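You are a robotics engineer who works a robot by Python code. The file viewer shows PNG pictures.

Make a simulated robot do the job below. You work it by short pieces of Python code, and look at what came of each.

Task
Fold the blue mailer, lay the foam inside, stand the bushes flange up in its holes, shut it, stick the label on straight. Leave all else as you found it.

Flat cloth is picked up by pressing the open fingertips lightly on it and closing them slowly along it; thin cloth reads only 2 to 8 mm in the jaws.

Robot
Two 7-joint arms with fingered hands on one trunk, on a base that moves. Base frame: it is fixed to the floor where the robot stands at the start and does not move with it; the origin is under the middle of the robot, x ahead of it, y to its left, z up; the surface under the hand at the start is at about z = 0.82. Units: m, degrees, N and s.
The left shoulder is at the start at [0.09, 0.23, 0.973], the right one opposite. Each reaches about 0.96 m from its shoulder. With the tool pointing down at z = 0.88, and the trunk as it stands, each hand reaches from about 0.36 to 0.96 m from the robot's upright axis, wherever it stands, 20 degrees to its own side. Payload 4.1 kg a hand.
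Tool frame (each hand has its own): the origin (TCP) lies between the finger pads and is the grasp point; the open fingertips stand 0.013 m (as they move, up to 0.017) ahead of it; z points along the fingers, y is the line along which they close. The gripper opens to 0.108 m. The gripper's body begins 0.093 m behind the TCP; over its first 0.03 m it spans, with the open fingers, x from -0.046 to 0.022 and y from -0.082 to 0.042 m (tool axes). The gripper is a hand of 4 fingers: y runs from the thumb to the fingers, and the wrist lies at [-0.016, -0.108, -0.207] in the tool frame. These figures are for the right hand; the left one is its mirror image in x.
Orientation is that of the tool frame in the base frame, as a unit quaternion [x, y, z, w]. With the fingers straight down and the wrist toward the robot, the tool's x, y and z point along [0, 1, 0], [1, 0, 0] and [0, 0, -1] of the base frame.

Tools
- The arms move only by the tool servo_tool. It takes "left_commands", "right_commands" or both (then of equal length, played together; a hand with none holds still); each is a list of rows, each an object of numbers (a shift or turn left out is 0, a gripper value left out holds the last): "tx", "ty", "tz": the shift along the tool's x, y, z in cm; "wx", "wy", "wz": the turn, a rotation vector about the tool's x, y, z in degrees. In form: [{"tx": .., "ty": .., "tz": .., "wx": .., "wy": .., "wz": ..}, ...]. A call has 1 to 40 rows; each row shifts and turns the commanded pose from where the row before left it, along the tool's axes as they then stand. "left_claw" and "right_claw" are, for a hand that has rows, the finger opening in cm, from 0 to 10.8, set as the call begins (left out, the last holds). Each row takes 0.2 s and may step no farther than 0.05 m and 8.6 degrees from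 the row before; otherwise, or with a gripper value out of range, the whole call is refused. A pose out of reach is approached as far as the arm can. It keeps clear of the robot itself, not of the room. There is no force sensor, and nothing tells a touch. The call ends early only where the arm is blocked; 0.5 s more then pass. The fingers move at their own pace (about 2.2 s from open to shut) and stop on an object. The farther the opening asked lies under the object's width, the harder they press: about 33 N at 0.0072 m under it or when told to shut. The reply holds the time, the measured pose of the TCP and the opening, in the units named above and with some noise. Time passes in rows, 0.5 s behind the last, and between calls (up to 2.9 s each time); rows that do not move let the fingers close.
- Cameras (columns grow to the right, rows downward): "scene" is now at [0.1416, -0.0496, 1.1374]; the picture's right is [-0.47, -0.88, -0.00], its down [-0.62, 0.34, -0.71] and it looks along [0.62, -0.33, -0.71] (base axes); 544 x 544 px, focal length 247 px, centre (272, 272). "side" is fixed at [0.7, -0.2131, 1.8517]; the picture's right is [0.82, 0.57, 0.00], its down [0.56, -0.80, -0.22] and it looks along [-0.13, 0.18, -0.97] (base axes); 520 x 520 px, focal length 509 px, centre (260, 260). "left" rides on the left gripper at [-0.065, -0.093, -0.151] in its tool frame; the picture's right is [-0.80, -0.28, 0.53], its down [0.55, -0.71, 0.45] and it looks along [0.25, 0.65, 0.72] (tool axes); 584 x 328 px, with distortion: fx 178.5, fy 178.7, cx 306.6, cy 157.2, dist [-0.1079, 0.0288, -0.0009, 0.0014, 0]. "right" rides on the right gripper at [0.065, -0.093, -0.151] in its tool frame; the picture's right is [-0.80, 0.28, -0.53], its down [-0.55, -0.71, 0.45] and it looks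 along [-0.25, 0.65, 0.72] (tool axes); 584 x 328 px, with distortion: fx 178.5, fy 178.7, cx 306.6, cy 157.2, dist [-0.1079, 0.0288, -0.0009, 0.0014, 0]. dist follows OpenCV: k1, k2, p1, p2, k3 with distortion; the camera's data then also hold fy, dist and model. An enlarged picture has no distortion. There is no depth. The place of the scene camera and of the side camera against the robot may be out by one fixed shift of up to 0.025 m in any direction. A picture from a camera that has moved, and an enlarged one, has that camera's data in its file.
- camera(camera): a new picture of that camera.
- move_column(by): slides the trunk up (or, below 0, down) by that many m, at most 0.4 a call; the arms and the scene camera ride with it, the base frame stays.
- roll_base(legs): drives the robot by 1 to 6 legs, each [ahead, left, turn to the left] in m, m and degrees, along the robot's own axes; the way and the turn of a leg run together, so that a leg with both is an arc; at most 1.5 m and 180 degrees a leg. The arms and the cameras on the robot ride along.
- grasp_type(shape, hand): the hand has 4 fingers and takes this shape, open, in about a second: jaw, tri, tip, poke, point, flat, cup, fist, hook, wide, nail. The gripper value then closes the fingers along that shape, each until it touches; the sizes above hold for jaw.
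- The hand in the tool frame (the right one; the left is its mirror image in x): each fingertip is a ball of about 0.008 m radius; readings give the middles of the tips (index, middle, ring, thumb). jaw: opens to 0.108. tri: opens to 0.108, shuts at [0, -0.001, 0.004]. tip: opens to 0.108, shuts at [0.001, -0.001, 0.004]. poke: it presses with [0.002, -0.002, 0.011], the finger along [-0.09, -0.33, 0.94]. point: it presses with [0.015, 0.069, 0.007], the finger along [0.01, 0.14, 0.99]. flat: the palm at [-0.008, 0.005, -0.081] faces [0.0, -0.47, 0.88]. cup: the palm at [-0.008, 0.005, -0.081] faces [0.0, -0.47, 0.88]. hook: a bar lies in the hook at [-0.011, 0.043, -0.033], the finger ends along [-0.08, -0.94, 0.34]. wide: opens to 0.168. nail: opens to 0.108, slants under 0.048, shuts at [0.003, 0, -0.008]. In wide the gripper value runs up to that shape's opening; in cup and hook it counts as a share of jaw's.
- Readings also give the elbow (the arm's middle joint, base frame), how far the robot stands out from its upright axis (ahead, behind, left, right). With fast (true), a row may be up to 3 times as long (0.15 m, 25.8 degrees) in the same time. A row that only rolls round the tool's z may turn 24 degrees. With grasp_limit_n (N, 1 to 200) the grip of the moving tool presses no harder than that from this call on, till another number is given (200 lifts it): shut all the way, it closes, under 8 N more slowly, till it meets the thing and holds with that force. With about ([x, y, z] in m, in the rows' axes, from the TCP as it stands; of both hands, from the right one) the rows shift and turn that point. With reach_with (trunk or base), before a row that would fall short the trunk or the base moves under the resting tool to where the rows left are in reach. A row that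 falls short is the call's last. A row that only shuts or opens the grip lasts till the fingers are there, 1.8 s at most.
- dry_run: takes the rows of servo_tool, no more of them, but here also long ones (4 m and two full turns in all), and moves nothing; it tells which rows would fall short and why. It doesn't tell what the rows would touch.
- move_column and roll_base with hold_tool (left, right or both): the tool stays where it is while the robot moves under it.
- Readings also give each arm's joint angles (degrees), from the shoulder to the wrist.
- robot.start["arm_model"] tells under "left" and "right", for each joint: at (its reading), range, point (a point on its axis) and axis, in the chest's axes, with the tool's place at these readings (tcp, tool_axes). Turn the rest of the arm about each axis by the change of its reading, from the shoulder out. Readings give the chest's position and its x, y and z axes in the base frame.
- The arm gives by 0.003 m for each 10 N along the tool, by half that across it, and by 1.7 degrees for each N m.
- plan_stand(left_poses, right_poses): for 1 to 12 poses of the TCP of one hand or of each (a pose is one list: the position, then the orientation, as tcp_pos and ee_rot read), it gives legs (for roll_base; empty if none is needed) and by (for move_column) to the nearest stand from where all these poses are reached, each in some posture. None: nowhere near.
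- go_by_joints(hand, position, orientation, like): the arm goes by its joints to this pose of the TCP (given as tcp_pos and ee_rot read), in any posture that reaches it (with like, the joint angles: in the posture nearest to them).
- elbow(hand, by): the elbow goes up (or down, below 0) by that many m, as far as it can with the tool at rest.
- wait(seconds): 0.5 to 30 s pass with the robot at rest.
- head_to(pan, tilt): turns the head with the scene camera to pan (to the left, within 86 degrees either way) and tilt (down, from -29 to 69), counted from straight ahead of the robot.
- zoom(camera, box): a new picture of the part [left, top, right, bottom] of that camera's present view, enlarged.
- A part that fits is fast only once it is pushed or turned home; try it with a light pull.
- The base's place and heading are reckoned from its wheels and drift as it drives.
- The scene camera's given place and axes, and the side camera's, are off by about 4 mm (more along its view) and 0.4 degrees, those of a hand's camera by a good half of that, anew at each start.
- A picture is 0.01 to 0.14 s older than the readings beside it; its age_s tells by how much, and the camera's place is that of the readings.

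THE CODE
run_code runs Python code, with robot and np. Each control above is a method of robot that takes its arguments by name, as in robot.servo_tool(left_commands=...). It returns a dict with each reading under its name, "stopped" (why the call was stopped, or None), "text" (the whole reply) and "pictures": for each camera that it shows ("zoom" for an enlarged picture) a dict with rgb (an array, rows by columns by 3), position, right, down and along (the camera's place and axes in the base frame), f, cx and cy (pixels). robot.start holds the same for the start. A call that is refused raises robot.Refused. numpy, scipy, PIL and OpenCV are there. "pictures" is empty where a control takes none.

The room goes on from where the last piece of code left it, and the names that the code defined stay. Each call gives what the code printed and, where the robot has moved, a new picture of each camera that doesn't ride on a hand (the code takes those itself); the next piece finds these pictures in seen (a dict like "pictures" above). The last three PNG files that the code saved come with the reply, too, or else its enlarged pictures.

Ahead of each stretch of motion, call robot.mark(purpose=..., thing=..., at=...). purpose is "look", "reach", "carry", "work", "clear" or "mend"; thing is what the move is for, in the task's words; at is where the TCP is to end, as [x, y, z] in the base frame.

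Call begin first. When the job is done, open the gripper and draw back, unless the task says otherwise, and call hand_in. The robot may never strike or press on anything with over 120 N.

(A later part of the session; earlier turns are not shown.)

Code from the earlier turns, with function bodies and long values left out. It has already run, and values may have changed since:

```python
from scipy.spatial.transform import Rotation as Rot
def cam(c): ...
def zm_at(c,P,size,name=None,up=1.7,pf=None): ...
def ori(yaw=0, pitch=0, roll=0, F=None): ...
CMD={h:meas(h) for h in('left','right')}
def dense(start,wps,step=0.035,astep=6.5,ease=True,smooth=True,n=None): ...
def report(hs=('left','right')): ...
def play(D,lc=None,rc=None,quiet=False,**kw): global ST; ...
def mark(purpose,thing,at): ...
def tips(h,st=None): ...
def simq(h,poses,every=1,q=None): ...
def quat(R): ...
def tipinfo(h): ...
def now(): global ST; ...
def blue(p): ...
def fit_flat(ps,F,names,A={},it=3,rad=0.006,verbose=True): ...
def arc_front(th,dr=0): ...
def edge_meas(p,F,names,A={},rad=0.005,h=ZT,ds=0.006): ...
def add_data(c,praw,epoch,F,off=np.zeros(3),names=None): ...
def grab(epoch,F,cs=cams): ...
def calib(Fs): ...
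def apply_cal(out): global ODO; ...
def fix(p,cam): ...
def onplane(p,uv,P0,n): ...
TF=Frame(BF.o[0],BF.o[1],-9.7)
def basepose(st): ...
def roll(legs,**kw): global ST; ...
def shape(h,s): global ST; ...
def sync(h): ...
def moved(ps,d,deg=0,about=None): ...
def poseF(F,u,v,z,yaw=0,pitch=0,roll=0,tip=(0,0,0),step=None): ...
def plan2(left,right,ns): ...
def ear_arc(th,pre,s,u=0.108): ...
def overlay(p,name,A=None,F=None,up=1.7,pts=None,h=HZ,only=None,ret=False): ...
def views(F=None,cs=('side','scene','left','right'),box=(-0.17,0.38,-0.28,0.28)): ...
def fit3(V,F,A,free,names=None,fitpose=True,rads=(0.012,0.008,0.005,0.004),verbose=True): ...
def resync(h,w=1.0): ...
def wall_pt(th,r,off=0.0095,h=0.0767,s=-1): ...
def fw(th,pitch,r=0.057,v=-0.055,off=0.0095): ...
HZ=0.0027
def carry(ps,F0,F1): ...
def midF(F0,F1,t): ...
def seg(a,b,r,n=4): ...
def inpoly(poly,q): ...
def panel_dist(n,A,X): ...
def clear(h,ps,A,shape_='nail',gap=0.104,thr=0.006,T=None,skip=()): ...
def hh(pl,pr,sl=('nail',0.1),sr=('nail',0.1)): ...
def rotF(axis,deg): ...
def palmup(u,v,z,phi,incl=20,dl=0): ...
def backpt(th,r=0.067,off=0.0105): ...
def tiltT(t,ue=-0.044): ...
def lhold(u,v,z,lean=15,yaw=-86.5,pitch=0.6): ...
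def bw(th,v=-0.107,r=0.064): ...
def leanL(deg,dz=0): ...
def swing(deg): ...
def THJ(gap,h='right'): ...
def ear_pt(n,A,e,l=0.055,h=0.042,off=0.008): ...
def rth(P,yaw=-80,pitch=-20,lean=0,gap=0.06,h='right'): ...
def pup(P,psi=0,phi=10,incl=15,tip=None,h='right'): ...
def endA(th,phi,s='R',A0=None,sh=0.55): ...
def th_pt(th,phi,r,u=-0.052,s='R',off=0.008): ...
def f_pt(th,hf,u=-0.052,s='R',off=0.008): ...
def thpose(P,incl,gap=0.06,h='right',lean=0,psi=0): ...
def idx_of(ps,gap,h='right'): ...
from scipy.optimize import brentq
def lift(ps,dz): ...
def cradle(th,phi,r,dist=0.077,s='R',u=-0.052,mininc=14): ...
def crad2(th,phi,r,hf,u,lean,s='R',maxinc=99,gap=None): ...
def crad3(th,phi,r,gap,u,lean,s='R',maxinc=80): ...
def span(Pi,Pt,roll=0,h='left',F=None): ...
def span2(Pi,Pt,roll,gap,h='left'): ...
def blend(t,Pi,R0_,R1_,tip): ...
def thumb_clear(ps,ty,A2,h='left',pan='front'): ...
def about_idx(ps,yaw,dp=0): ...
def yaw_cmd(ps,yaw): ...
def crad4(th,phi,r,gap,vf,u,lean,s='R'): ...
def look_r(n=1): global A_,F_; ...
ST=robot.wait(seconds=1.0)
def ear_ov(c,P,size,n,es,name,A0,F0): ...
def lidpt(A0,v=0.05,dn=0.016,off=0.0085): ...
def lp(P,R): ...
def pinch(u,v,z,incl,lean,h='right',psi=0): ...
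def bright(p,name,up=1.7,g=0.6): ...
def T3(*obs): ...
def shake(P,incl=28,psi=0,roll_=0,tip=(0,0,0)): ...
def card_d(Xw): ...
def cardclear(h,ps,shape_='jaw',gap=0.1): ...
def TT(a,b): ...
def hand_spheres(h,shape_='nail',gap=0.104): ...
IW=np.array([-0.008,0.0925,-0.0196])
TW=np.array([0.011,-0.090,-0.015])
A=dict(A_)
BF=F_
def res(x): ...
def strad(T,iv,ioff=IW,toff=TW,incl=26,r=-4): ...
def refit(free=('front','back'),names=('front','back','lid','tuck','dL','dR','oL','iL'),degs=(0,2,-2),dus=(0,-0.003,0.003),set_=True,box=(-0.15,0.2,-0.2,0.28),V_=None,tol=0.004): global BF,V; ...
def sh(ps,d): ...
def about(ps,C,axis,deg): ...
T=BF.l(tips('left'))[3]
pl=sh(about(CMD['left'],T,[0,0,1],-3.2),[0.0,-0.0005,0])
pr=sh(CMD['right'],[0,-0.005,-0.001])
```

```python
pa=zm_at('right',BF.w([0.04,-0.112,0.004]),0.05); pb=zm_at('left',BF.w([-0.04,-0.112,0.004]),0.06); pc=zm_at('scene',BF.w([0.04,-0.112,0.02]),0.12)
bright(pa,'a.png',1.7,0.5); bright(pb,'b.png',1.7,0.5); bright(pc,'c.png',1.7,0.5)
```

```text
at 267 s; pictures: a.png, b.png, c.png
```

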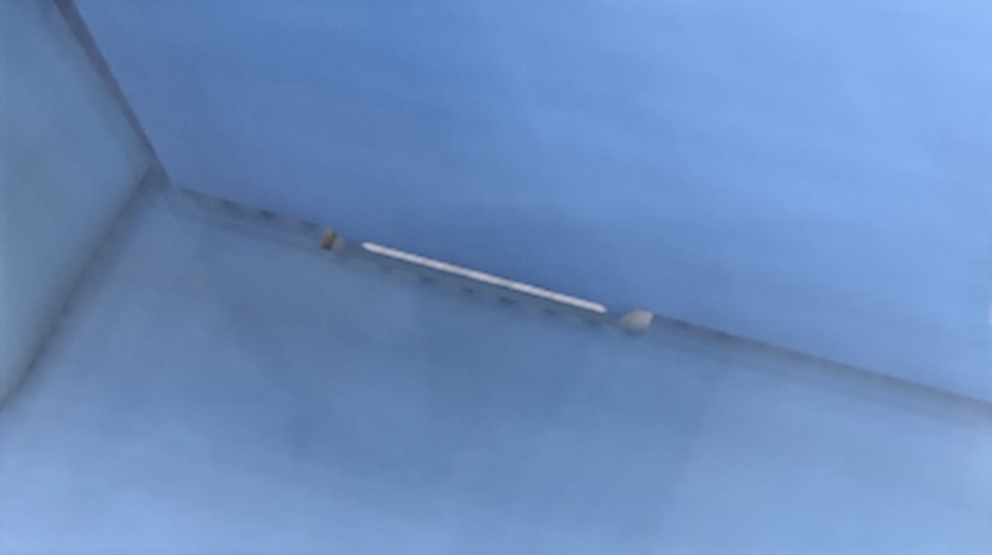

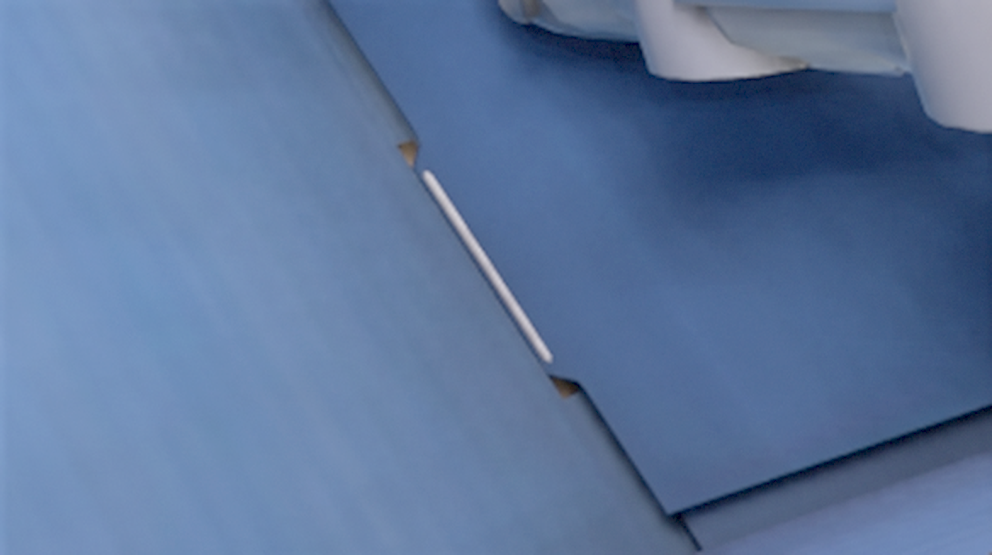

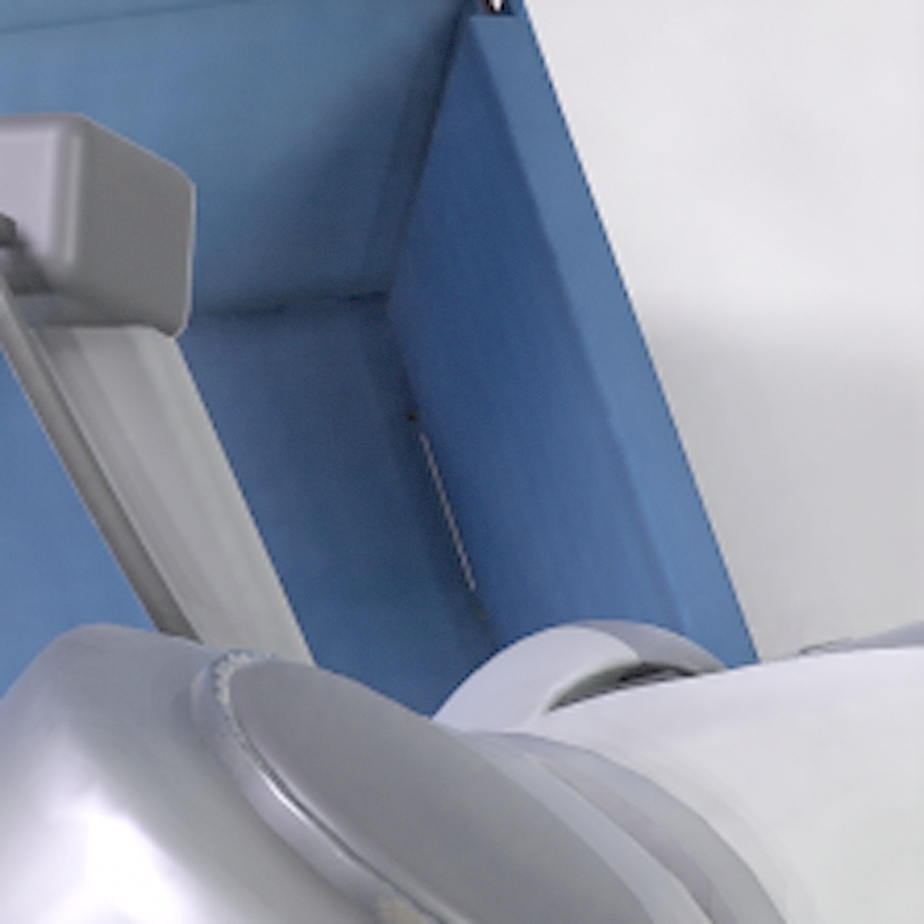

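```python
Ci=BF.l(tips('right'))[0]
pr=sh(CMD['right'],[0,-0.007,-0.0005])
pr2=sh(about(pr,[Ci[0],-0.128,Ci[2]],[1,0,0],-5),[0,0,-0.002])
print(BF.l(pr2[0]+pr2[1]@np.array([0,-0.008,0.003])),BF.l(pr[0]+pr[1]@np.array([0,-0.008,0.003])))
simq('right',[pr,pr2])
play(plan2(None,[pr,pr2],[3,3]),rc=0,grasp_limit_n=33)
refit(degs=(0,-1.5),dus=(0,)); tipinfo('left'); tipinfo('right'); report()
pa=zm_at('right',BF.w([0.04,-0.112,0.004]),0.05); pb=zm_at('left',BF.w([-0.04,-0.112,0.004]),0.06); pc=zm_at('left',BF.w([0.0,-0.09,0.04]),0.2)
bright(pa,'a.png',1.7,0.5); bright(pb,'b.png',1.7,0.5); bright(pc,'c.png',1.7,0.7)
```

```text
[-0.0173 -0.1048  0.0297] [-0.0173 -0.1044  0.0338]
0 [   4.   14.  -47.  104.  -31. -101.  137.] 0.0 0.0 elb [-0.41 -0.18  0.17] wr [-0.13 -0.01  0.22]
1 [   5.   13.  -49.  101.  -34. -103.  138.] 0.0 0.0 elb [-0.4  -0.18  0.17] wr [-0.13  0.01  0.2 ]
t 268.6 rows 6
right BF [-0.0193 -0.116   0.0353] err mm [-0.2 -3.4  2.6] deg [0.  0.4 0.1] gap 0.0128 jaw q [3.8, 12.9, -47.6, 101.0, -35.9, -102.0, 136.5] elbow [-0.41 -0.17  0.16]
pose [ 0.338  -0.2381] -4.03 vs BF [ 0.0002 -0.0015] mad 0.38 {'front': ((91.0), 25), 'back': ((85.7), 52)}
 [133, 133]
left [[-0.0079, 0.08, -0.0105], [0.0103, 0.08, -0.0095], [0.0101, -0.0895, -0.016]]
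   BF [[0.0938, 0.0926, 0.0496], [0.0935, 0.0997, 0.0328], [-0.0737, 0.1245, 0.047]]
right [[0.012, 0.0114, 0.0032], [-0.0102, 0.0134, 0.0038], [0.0026, -0.007, 0.0003]]
   BF [[-0.0085, -0.1263, 0.0387], [-0.0278, -0.1278, 0.0276], [-0.0172, -0.1075, 0.036]]
left BF [0.013  0.0957 0.0432] err mm [-2.1  1.  -0.4] deg [ 0.9 -0.2  0.2] gap 0.1578 wide q [-3.1, 19.6, -33.0, 105.9, 42.6, -28.6, 46.3] elbow [-0.35  0.48  0.17]
right BF [-0.02   -0.1144  0.0353] err mm [-0.2 -3.4  2.6] deg [0.  0.4 0.1] gap 0.0128 jaw q [3.8, 12.9, -47.6, 101.0, -35.9, -102.0, 136.5] elbow [-0.41 -0.17  0.16]
at 269 s; pictures: scene, side, a.png, b.png, c.png
```

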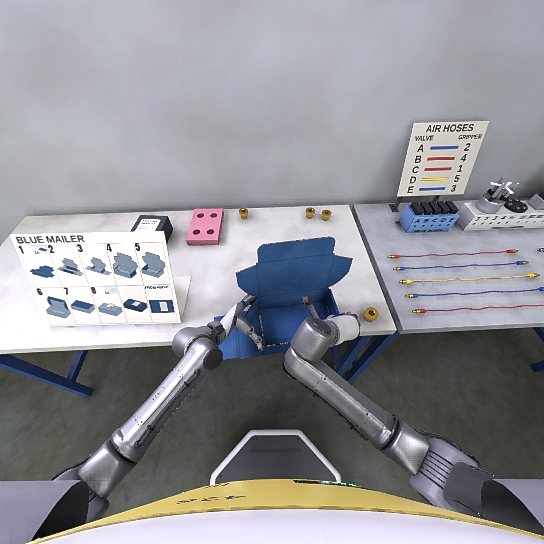

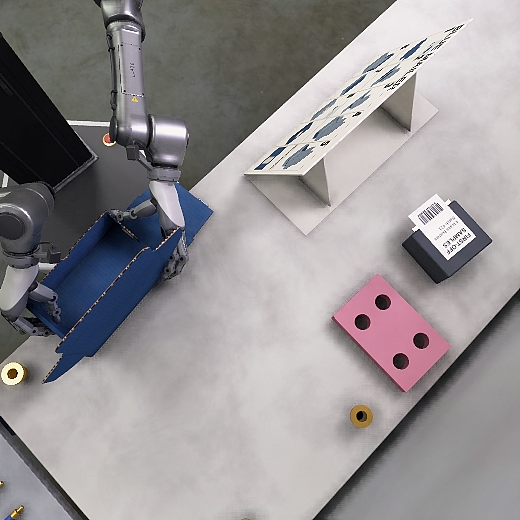

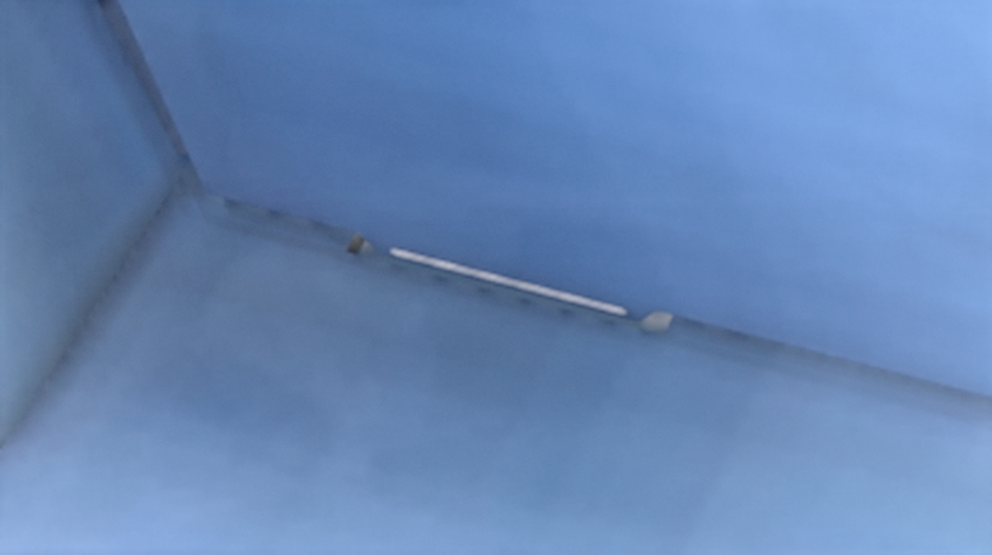

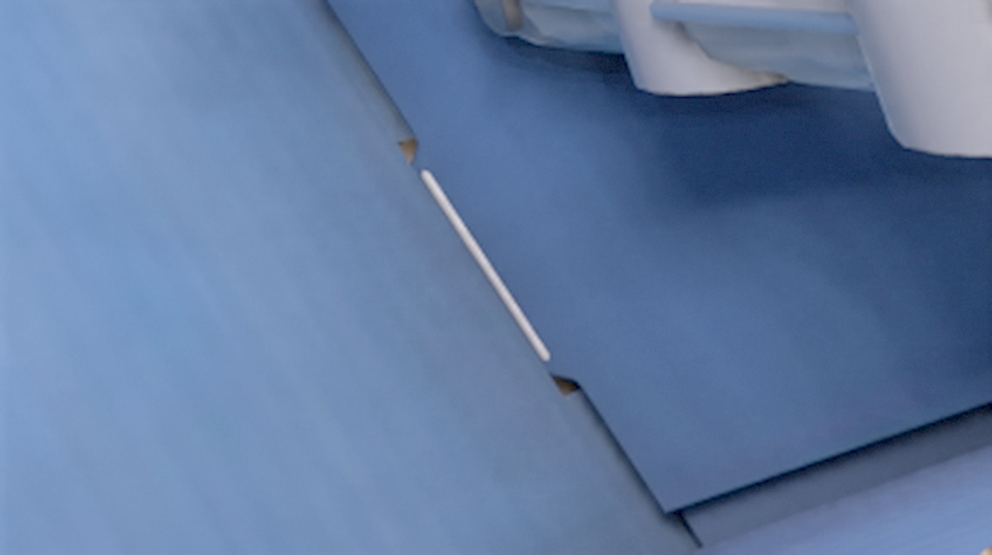

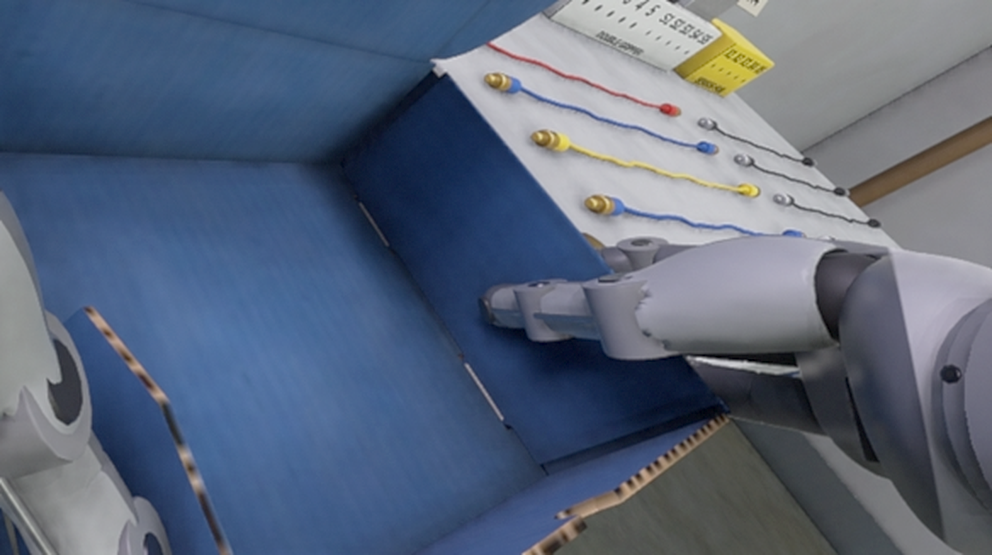

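```python
pr=sh(CMD['right'],[0,-0.004,0.004]); pl=sh(CMD['left'],[0,0.002,0])
mark('clear','mailer right inner panel',pr[0])
play(plan2([pl],[pr],[3]),rc=3.4)
refit(degs=(0,-1.5),dus=(0,)); tipinfo('left'); tipinfo('right'); report()
pa=zm_at('right',BF.w([0.04,-0.112,0.004]),0.05); pb=zm_at('left',BF.w([-0.04,-0.112,0.004]),0.06); pc=zm_at('left',BF.w([0.0,-0.09,0.04]),0.2)
bright(pa,'a.png',1.7,0.5); bright(pb,'b.png',1.7,0.5); bright(pc,'c.png',1.7,0.7)
```

```text
t 269.7 rows 3
left BF [0.0143 0.0949 0.044 ] err mm [-0.8 -1.8  0.4] deg [ 0.2 -0.2 -0. ] gap 0.1495 wide q [-3.6, 19.0, -32.7, 106.0, 41.7, -28.6, 46.6] elbow [-0.36  0.48  0.17]
right BF [-0.0197 -0.1166  0.0361] err mm [ 0.  -1.6 -0.6] deg [ 0.2  0.1 -0. ] gap 0.0321 jaw q [3.8, 13.1, -47.4, 101.5, -35.6, -102.1, 135.9] elbow [-0.41 -0.17  0.16]
pose [ 0.3405 -0.2482] -3.81 vs BF [ 0.0032 -0.01  ] mad 0.47 {'front': ((91.3), 32), 'back': ((85.7), 61)}
 [139, 134]
left [[-0.0076, 0.08, -0.0092], [0.0103, 0.08, -0.0095], [0.0094, -0.0845, -0.0127]]
   BF [[0.0921, 0.1014, 0.0496], [0.0919, 0.1095, 0.0337], [-0.0709, 0.1291, 0.0466]]
right [[0.0124, 0.0243, 0.0044], [-0.0103, 0.0248, 0.004], [-0.0006, -0.0202, 0.0018]]
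   BF [[-0.0116, -0.1314, 0.039], [-0.0318, -0.1313, 0.0287], [-0.022, -0.0865, 0.0335]]
left BF [0.0115 0.1048 0.044 ] err mm [-0.8 -1.8  0.4] deg [ 0.2 -0.2 -0. ] gap 0.1495 wide q [-3.6, 19.0, -32.7, 106.0, 41.7, -28.6, 46.6] elbow [-0.36  0.49  0.17]
right BF [-0.0233 -0.1066  0.0361] err mm [ 0.  -1.6 -0.6] deg [ 0.2  0.1 -0. ] gap 0.0321 jaw q [3.8, 13.1, -47.4, 101.5, -35.6, -102.1, 135.9] elbow [-0.41 -0.16  0.16]
at 270 s; pictures: scene, side, a.png, b.png, c.png
```

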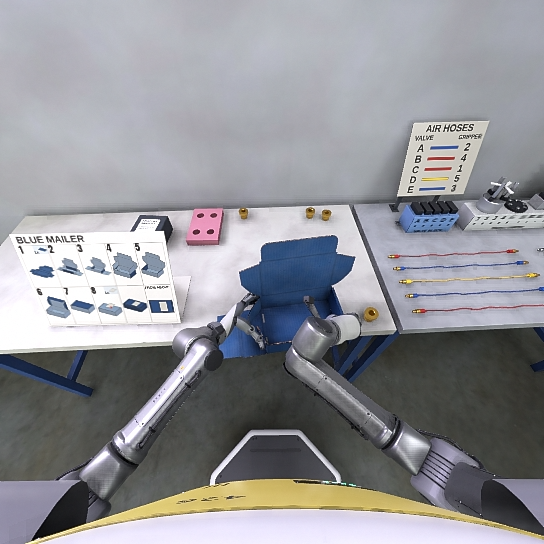

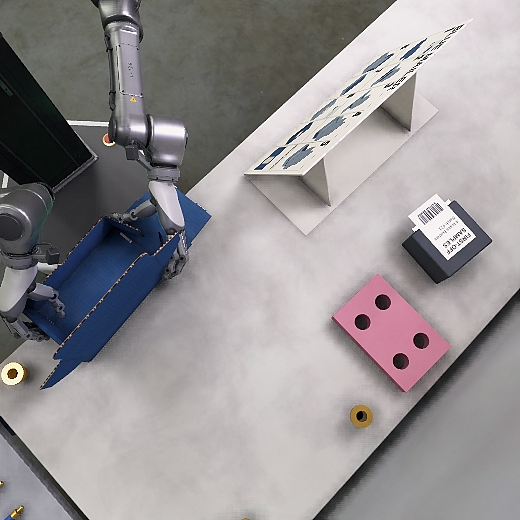

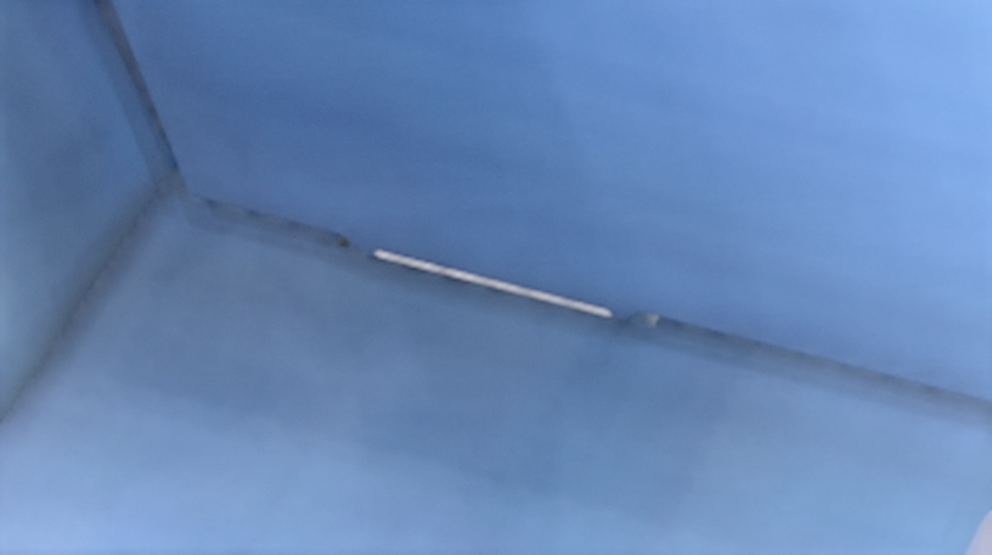

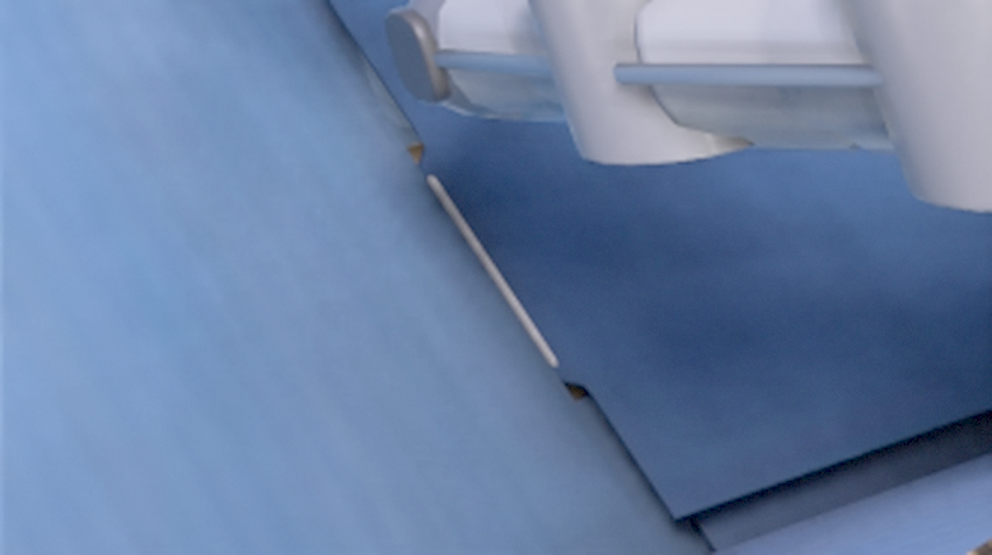

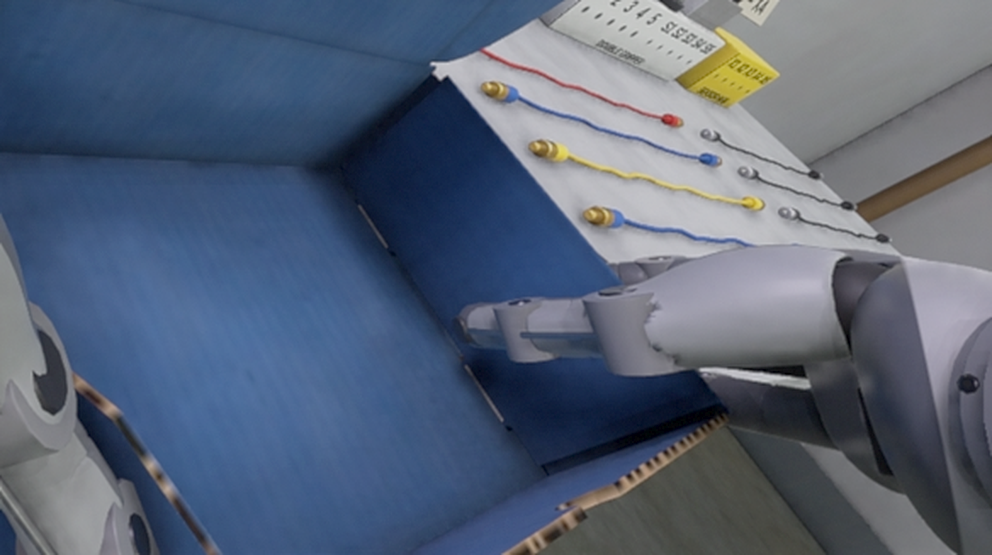

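```python
A.update(oR=90,sR=85,iR=94,eFR=90,eBR=90)
for v in(-0.12,0,0.12,0.19,0.26):
    print(v, round(brentq(lambda u:TF.l(BF.w([u,v,0]))[0]+0.180,-0.2,0.2),4))
print('bush',BF.l([0.3122,-0.470,0.82]))
print(ST['text'][:1500])
```

```text
-0.12 -0.0465
0 -0.0341
0.12 -0.0218
0.19 -0.0145
0.26 -0.0073
bush [-0.0135 -0.2232  0.    ]
time: 269.7
left_tcp_pos: [0.3589, -0.1444, 0.864]
left_ee_rot: [0.637, 0.559, -0.424, 0.321]
left_finger_gap: 0.1495
left_shape: wide
left_fingertips: [[-0.0076, 0.08, -0.0092], [0.0103, 0.08, -0.0095], [0.0277, 0.0773, -0.0092], [0.0094, -0.0845, -0.0127]]
left_joint angles: [-3.6, 19.0, -32.7, 106.0, 41.7, -28.6, 46.6]
left_elbow: [0.0148, 0.2636, 0.9922]
right_tcp_pos: [0.3101, -0.353, 0.8561]
right_ee_rot: [0.968, -0.052, 0.243, 0.033]
right_finger_gap: 0.0321
right_shape: jaw
right_fingertips: [[0.0124, 0.0243, 0.0044], [-0.0103, 0.0248, 0.004], [-0.0276, 0.0253, 0.0007], [-0.0006, -0.0202, 0.0018]]
right_joint angles: [3.8, 13.1, -47.4, 101.5, -35.6, -102.1, 135.9]
right_elbow: [-0.0834, -0.3825, 0.9845]
left joints allow a turn about the tool's z of: [280.0, -90.0]
right joints allow a turn about the tool's z of: [50.0, -360.0]
trunk travel left (down, up): [-0.869, 0.071]
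robot x, y, heading: [-0.1308, -0.0616, -13.1]
stands out: [0.593, 0.289, 0.424, 0.375]
chest position: [-0.1279, -0.0603, 1.3625]
chest axes: [[0.9761, -0.2173, -0.0021], [0.2173, 0.9761, -0.0003], [0.0021, -0.0001, 1.0]]
head pan, tilt: [-0.1, 52.1]
at 270 s; pictures: none, as the robot has not moved
```

```python
pr=sh(CMD['right'],[0.001,-0.009,0])
TJW=(0,0,0.003)
l1=sh(CMD['left'],[0.002,0.004,0]); l2=shake([0.004,0.160,0.043],26,-3,-2,TJW)
l3=shake([0.0,0.185,0.0385],26,0,0,TJW)
print(BF.l(l2[0]+l2[1]@IW),BF.l(l2[0]+l2[1]@TW),cardclear('left',l3,'jaw',0.06),clear('left',l3,{**A,'eFL':47,'eBL':53},'jaw',0.06))
mark('reach','mailer left ears',l3[0])
D=plan2([l1,l2],[pr,pr],[2,3])
play(D,lc=16.0,rc=0,grasp_limit_n=25)
play(plan2([l3],None,[6]),lc=6.0)
tipinfo('left')
refit(free=('front','back','eFL','eBL'),names=('front','back','lid','tuck','dL','dR','oL','iL','oR'),degs=(0,),dus=(0,))
zm_at('side',BF.w([0.0,0.1,0.05]),0.28,'a.png'); zm_at('scene',BF.w([0.0,0.1,0.04]),0.28,'b.png'); bright(cam('left'),'c.png',1.7,0.8)
```

```text
[0.0975 0.1733 0.0572] [-0.0852  0.1843  0.0438] 86 [('ring', 'sL', 4), ('ring', 'iL', 4)]
t 271.3 rows 5
left BF [0.0028 0.1631 0.0428] err mm [-1.3  0.4 -1.5] deg [ 0.2 -0.2 -0.2] gap 0.1601 wide q [-8.5, 24.0, -30.4, 109.5, 43.8, -24.0, 45.4] elbow [-0.39  0.53  0.19]
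right BF [-0.0225 -0.1136  0.0368] err mm [-0.1  0.3  0.1] deg [0.  0.1 0.1] gap 0.0092 jaw q [3.7, 13.8, -46.6, 101.8, -35.1, -101.5, 135.5] elbow [-0.41 -0.17  0.17]
t 273.0 rows 6
left BF [-0.0007  0.1868  0.0404] err mm [-0.7 -0.9  0.6] deg [ 0.1 -0.2 -0.1] gap 0.0744 wide q [-10.9, 26.0, -29.8, 110.1, 44.7, -20.1, 43.7] elbow [-0.4   0.54  0.19]
left [[-0.0081, 0.0405, 0.0032], [0.0106, 0.0388, 0.0032], [0.0067, -0.0514, 0.0026]]
   BF [[0.0398, 0.1803, 0.0462], [0.0381, 0.1885, 0.0294], [-0.0521, 0.1875, 0.0334]]
pose [ 0.3464 -0.248 ] -5.73 vs BF [0.0059 0.0006] mad 0.52 {'front': ((87.1), 26), 'back': ((85.5), 66), 'eFL': ((80.0), 0), 'eBL': ((55.0), 0)}
 [128]
at 273 s; pictures: scene, side, a.png, b.png, c.png
```

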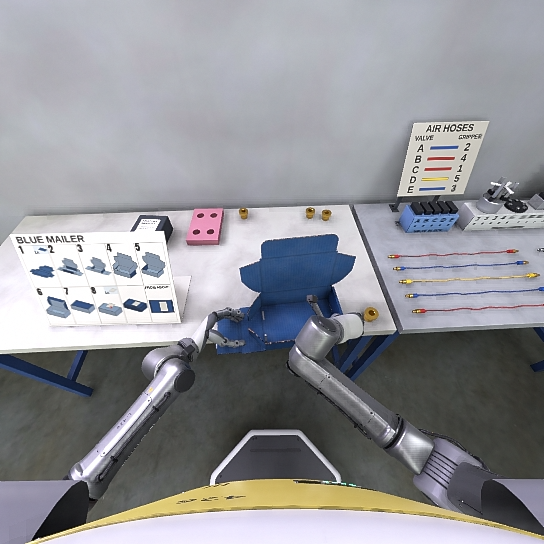

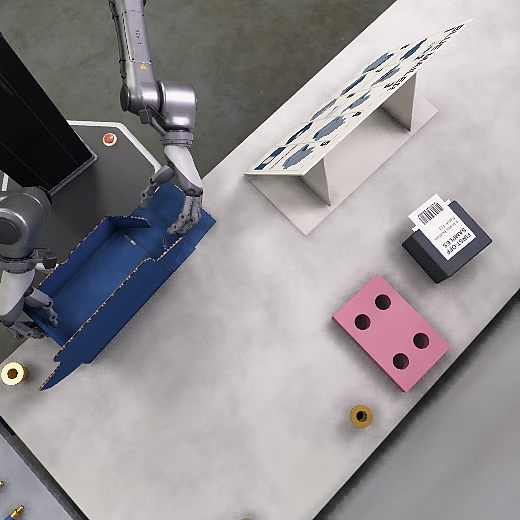

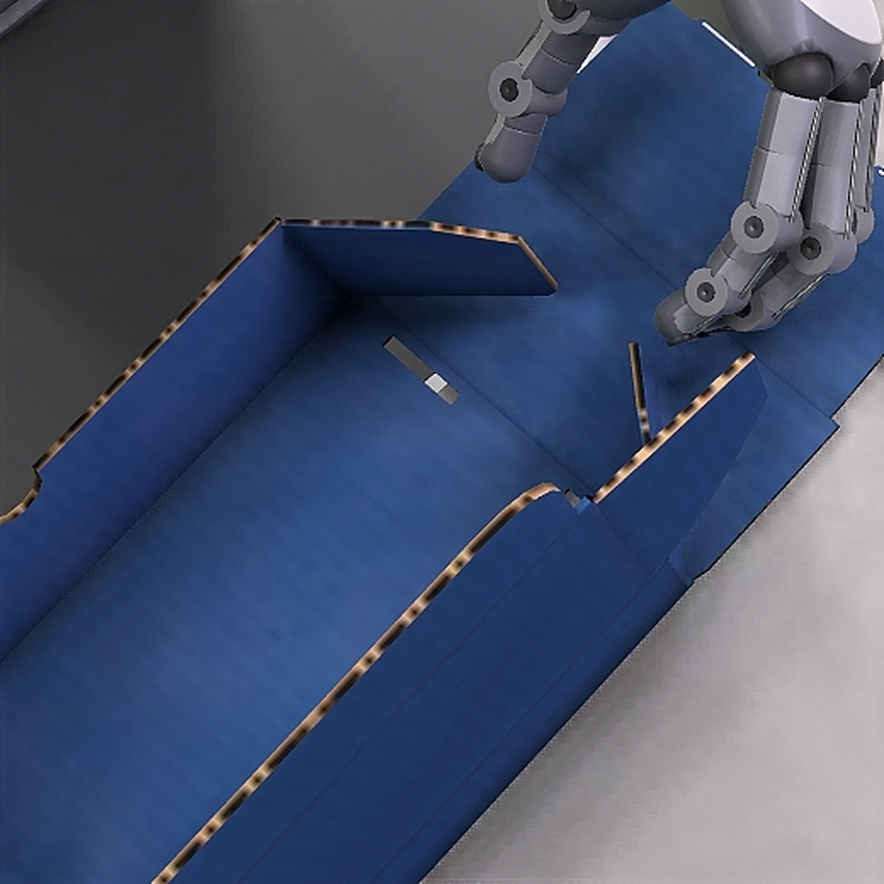

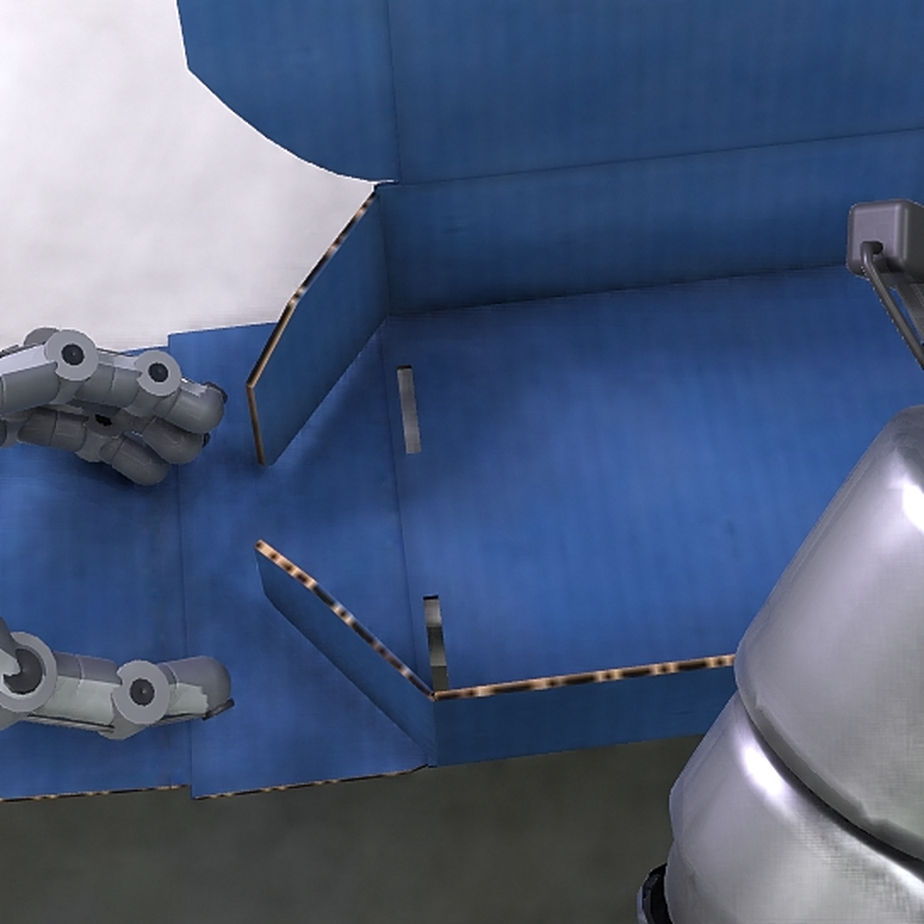

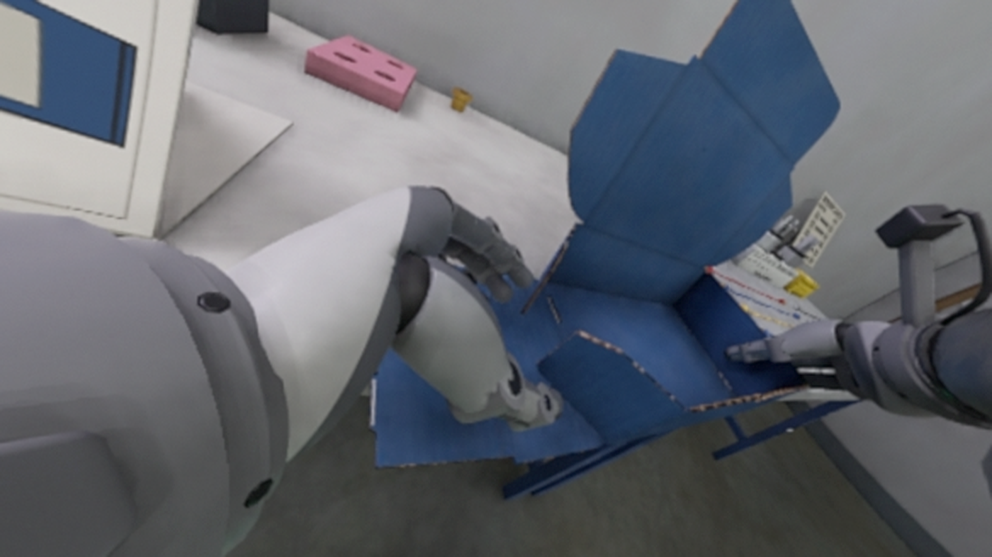

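```python
A.update(eFL=45,eBL=52)
io=(-0.009,0.038,0.004); to=(0.003,-0.0385,0.003)
pA,psi=strad([-0.038,0.15,0.036],0.150,io,to,26,0); pB,psi=strad([-0.038,0.0965,0.036],0.0965,io,to,26,0); print(psi,BF.l(pB[0]+pB[1]@io))
for e in(122,126,130,134): print(e,clear('left',pB,{**A,'eFL':e,'eBL':e},'jaw',0.06,thr=0.002))
print(hh(pB,CMD['right'],('jaw',0.06),('jaw',0.01)))
mark('work','mailer left ears',pB[0])
play(plan2([pA,pB],None,[3,4])); tipinfo('left')
ov=lambda c,P,s,nm,a,only=None: overlay(zm_at(c,BF.w(P),s),nm,a,BF,h=HZ,only=only)
ov('side',[0,0.1,0.05],0.28,'a.png',{**A,'eFL':128,'eBL':128},['eFL','eBL','front','back']); ov('scene',[0,0.1,0.04],0.28,'b.png',{**A,'eFL':128,'eBL':128},['eFL','eBL','front','back'])
```

```text
4.603128345537688 [0.0387 0.0965 0.0463]
122 [('index', 'eBL', -7), ('middle', 'eBL', 0), ('thumb', 'eFL', -7)]
126 [('index', 'eBL', -4), ('thumb', 'eFL', -4)]
130 [('index', 'eBL', -1), ('thumb', 'eFL', -1)]
134 []
136
t 275.3 rows 7
left BF [0.0003 0.0997 0.0407] err mm [ 0.1 -1.3  0.7] deg [ 0.3 -0.3 -0.1] gap 0.0593 wide q [-10.3, 9.2, -28.4, 105.6, 30.5, -25.7, 45.0] elbow [-0.44  0.42  0.16]
left [[-0.0086, 0.0374, 0.0043], [0.0101, 0.0388, 0.0048], [0.0042, -0.0386, 0.0029]]
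   BF [[0.0382, 0.0949, 0.0465], [0.039, 0.1027, 0.0294], [-0.0381, 0.0959, 0.0358]]
at 275 s; pictures: scene, side, a.png, b.png
```

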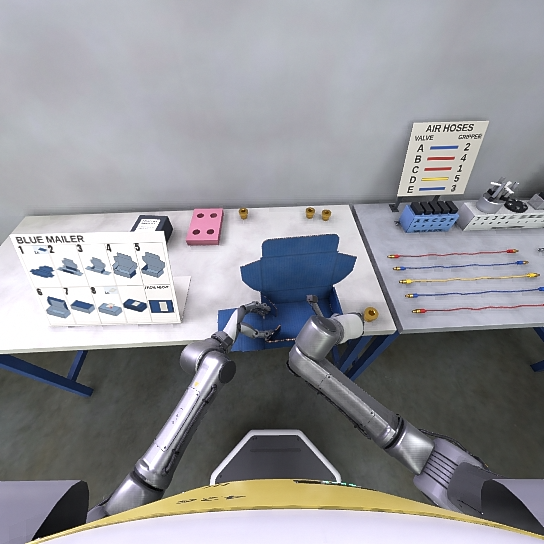

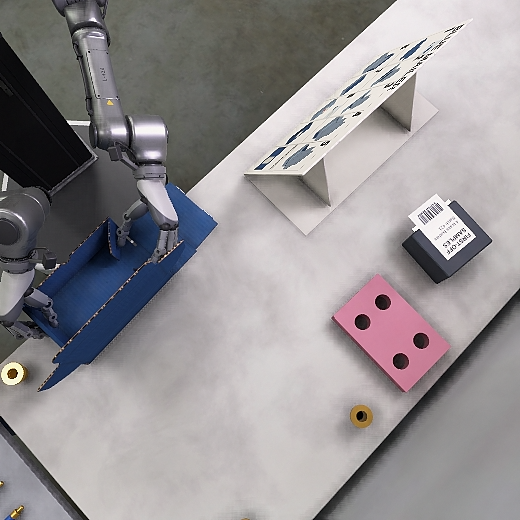

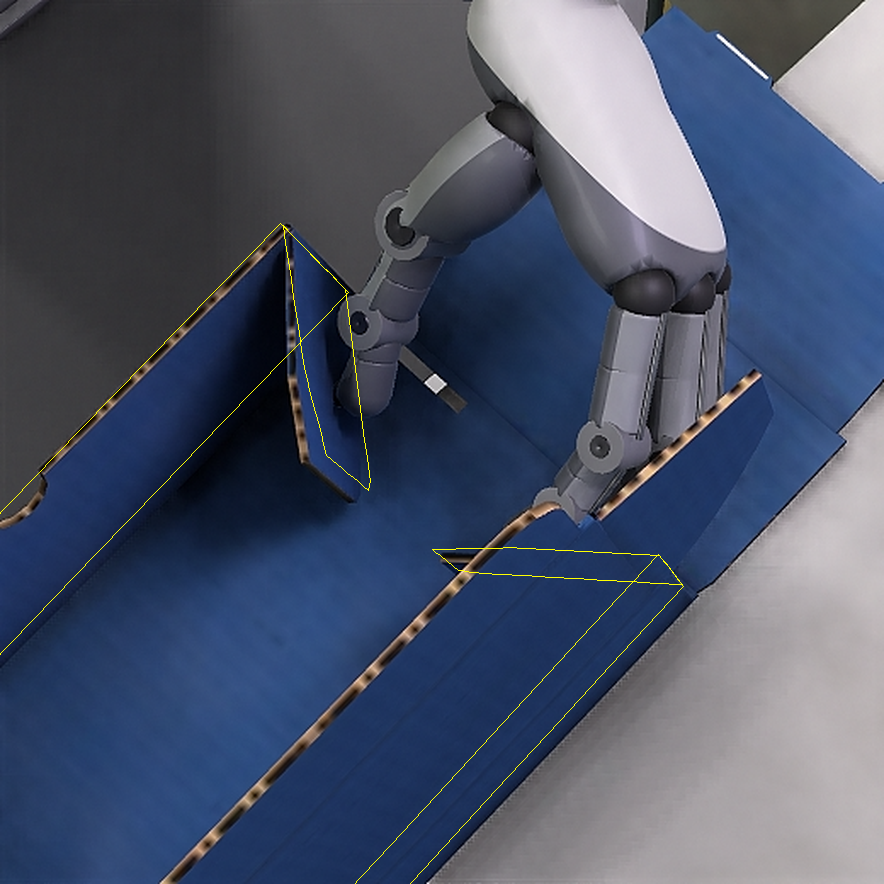

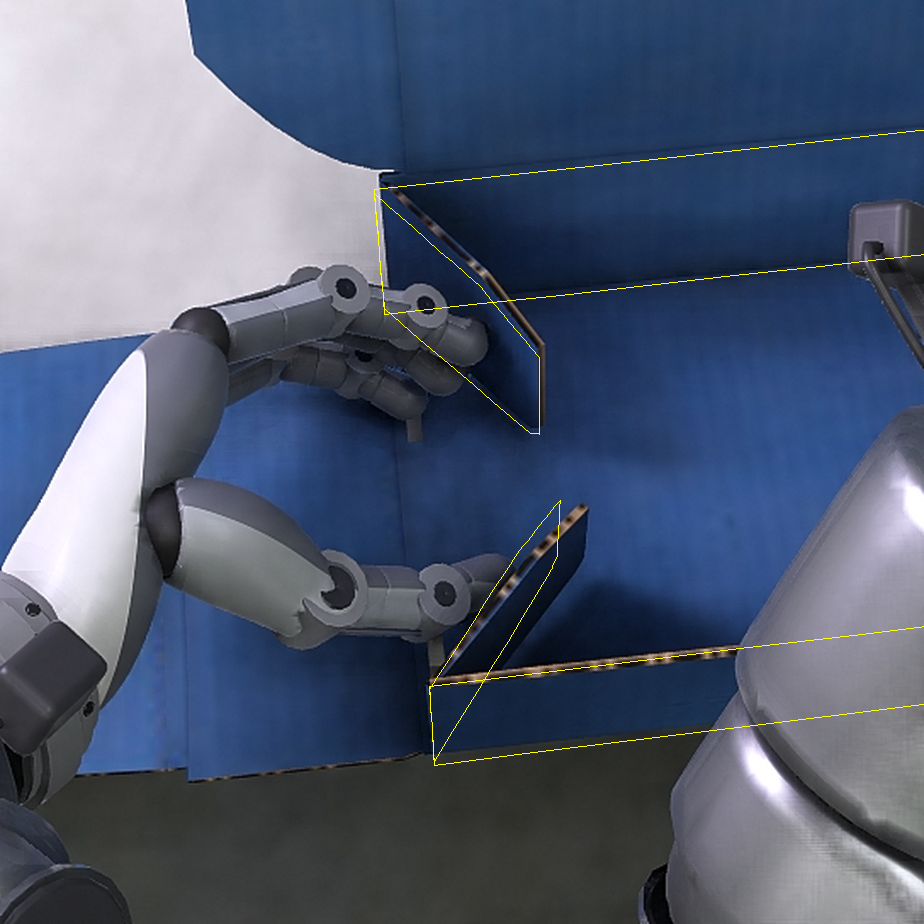

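```python
refit(free=('front','back'),names=('front','back','lid','tuck','dL','dR','oL','iL','oR'),degs=(0,-1),dus=(0,0.003))
A.update(eFL=66,eBL=63,oL=0,sL=0,iL=0)
def rgat(u,v,z,gap=0.05,pitch=8,lean=0,yaw=90):
    R=rotF([0,-1,0],lean)@ori(yaw,pitch,0,BF); return (BF.w([u,v,z])-R@np.array([-0.0095,gap/2+0.008,0.004]),R)
def tp(ps,t): return BF.l(ps[0]+ps[1]@np.array(t,float))
def Rmid(R1,R2,t): return R1@Rot.from_rotvec(Rot.from_matrix(R1.T@R2).as_rotvec()*t).as_matrix()
# left
L1=sh(CMD['left'],[0,0.075,0.004]); Lu=thpose([-0.052,0.251,-0.022],14,0.06,'left')
L2=(BF.w([-0.055,0.225,0.045]),Rmid(L1[1],Lu[1],0.4)); L3=(BF.w([-0.105,0.255,0.0]),Rmid(L1[1],Lu[1],0.85)); L4=thpose([-0.097,0.251,-0.022],14,0.06,'left')
DL=dense(CMD['left'],[L1,L2,L3,L4,Lu],step=0.03)
for i,ps in enumerate(DL): print(i,BF.l(ps[0]).round(3),clear('left',ps,A,'jaw',0.06,thr=0.004,skip=('eFL','eBL')),cardclear('left',ps,'jaw',0.06))
simq('left',DL,every=4)
print([round(brentq(lambda u:TF.l(BF.w([u,v,0]))[0]+0.180,-0.2,0.2),4) for v in(0.035,0.25,0.33)])
# right
R1=sh(CMD['right'],[-0.003,0.0,0.062])
def ryaw(u,v,z,yaw,lean,pitch=0): return (BF.w([u,v,z]),rotF([0,-1,0],lean)@ori(yaw,pitch,0,BF))
R2=ryaw(-0.025,-0.06,0.12,-40,18); R3=ryaw(-0.02,0.03,0.125,25,10,4); R4=rgat(0,0.168,0.10); R5=rgat(0,0.168,0.04); R6=rgat(0,0.125,0.028); R7=rgat(0,0.103,0.024)
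DR=dense(CMD['right'],[R1,R2,R3,R4,R5],astep=8)
for i,ps in enumerate(DR): print(i,BF.l(ps[0]).round(3),clear('right',ps,A,'jaw',0.05,thr=0.008),hh(DL[min(i,len(DL)-1)],ps,('jaw',0.06),('jaw',0.05)))
simq('right',DR+[R6,R7],every=3); print(tp(R7,THJ(0.05)))
```

```text
pose [ 0.3484 -0.2489] -6.79 vs BF [ 0.002  -0.0006] mad 0.47 {'front': ((86.9), 49), 'back': ((85.6), 78)}
 [190, 190, 190, 190]
0 [-0.002  0.121  0.041] [] 141
1 [-0.002  0.154  0.043] [] 111
2 [-0.004  0.177  0.044] [] 91
3 [-0.008  0.19   0.044] [] 81
4 [-0.016  0.201  0.045] [('ring', 'table', 4), ('ring', 'iL', 1)] 77
5 [-0.027  0.209  0.045] [('ring', 'table', 1), ('ring', 'iL', -2)] 79
6 [-0.039  0.215  0.045] [('ring', 'table', -2), ('ring', 'iL', -4)] 84
7 [-0.05   0.222  0.045] [('ring', 'table', -4), ('ring', 'iL', -7)] 91
8 [-0.059  0.228  0.045] [('middle', 'iL', 3), ('ring', 'iL', -8)] 94
9 [-0.069  0.233  0.042] [('middle', 'iL', -2), ('ring', 'iL', -8)] 97
10 [-0.079  0.238  0.037] [('index', 'iL', 2), ('middle', 'iL', -8), ('ring', 'iL', 0)] 99
11 [-0.089  0.243  0.03 ] [('index', 'iL', -8), ('middle', 'iL', 0)] 103
12 [-0.097  0.248  0.021] [('index', 'iL', 0)] 106
13 [-0.103  0.252  0.01 ] [] 110
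14 [-0.105  0.256 -0.003] [] 112
15 [-0.102  0.26  -0.037] [] 96
16 [-0.093  0.263 -0.058] [] 66
17 [-0.067  0.264 -0.058] [] 43
18 [-0.049  0.263 -0.058] [] 28
0 [-10.  12. -28. 106.  32. -25.  45.] 0.0 0.0 elb [-0.44  0.43  0.17] wr [-0.13  0.3   0.12]
4 [-14.  19. -22. 113.  38. -34.  56.] 0.0 0.0 elb [-0.46  0.48  0.18] wr [-0.14  0.38  0.14]
8 [-17.  18. -17. 120.  37. -55.  76.] 0.0 0.0 elb [-0.49  0.48  0.18] wr [-0.15  0.4   0.17]
12 [-18.  18. -14. 120.  43. -71.  93.] 0.0 0.0 elb [-0.49  0.48  0.19] wr [-0.16  0.42  0.17]
16 [-11.  17. -11. 102.  53. -78. 102.] 0.0 0.0 elb [-0.44  0.47  0.18] wr [-0.11  0.44  0.1 ]
18 [ -5.  17. -10.  97.  54. -79. 102.] 0.0 0.0 elb [-0.4   0.47  0.17] wr [-0.07  0.44  0.1 ]
[-0.0401, -0.0292, -0.0251]
0 [-0.026 -0.115  0.06 ] [] 160
1 [-0.027 -0.115  0.095] [] 201
2 [-0.027 -0.114  0.103] [] 228
3 [-0.027 -0.109  0.109] [] 242
4 [-0.027 -0.1    0.113] [] 251
5 [-0.026 -0.09   0.115] [] 247
6 [-0.026 -0.079  0.118] [] 239
7 [-0.025 -0.068  0.119] [] 231
8 [-0.025 -0.058  0.12 ] [] 226
9 [-0.024 -0.048  0.121] [] 226
10 [-0.024 -0.038  0.122] [] 228
11 [-0.023 -0.028  0.123] [] 233
12 [-0.023 -0.017  0.124] [] 241
13 [-0.022 -0.006  0.124] [] 251
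14 [-0.022  0.005  0.125] [] 252
15 [-0.021  0.016  0.125] [] 261
16 [-0.02   0.028  0.125] [] 256
17 [-0.019  0.04   0.125] [] 234
18 [-0.018  0.055  0.124] [] 215
19 [-0.016  0.071  0.123] [] 200
20 [-0.015  0.088  0.121] [] 185
21 [-0.013  0.103  0.118] [] 171
22 [-0.011  0.117  0.114] [] 159
23 [-0.01   0.127  0.109] [] 148
24 [-0.01   0.133  0.104] [] 140
25 [-0.01   0.135  0.094] [] 131
26 [-0.01   0.135  0.058] [('ring', 'eBL', 7)] 105
27 [-0.01   0.135  0.039] [('ring', 'eBL', 6)] 93
0 [   4.   14.  -46.  105.  -35. -104.  133.] 0.0 0.0 elb [-0.41 -0.19  0.17] wr [-0.14 -0.    0.23]
3 [   7.   18.  -49.  114.  -34. -107.  120.] 0.0 0.0 elb [-0.39 -0.22  0.18] wr [-0.15 -0.01  0.28]
6 [  10.   24.  -57.  118.  -31. -103.  107.] 0.0 0.0 elb [-0.38 -0.25  0.19] wr [-0.17 -0.    0.28]
9 [ 15.  30. -64. 122. -26. -95.  95.] 0.0 0.0 elb [-0.35 -0.29  0.22] wr [-0.18 -0.01  0.29]
12 [ 20.  37. -70. 124. -21. -83.  84.] 0.0 0.0 elb [-0.33 -0.32  0.25] wr [-0.19 -0.02  0.29]
15 [ 28.  42. -75. 125. -13. -70.  72.] 0.0 0.0 elb [-0.29 -0.35  0.28] wr [-0.17 -0.03  0.3 ]
18 [ 38.  45. -81. 124.  -1. -54.  59.] 0.0 0.0 elb [-0.24 -0.36  0.33] wr [-0.13 -0.04  0.31]
21 [ 52.  43. -91. 117.  17. -34.  45.] 0.0 0.0 elb [-0.17 -0.34  0.38] wr [-0.07 -0.02  0.3 ]
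24 [  74.   37. -112.  107.   35.   -8.   32.] 0.0 0.0 elb [-0.09 -0.28  0.48] wr [-0.01 -0.    0.29]
27 [  73.   30. -119.   96.   36.    2.   28.] 0.0 0.0 elb [-0.08 -0.24  0.46] wr [ 0.01 -0.    0.23]
29 [  72.   36. -123.   95.   35.    8.   26.] 0.0 0.0 elb [-0.1  -0.28  0.46] wr [ 0.01 -0.07  0.21]
[-0.0076  0.0377  0.0158]
at 275 s; pictures: 1774_zoom.png, 1775_zoom.png, 1776_zoom.png
```

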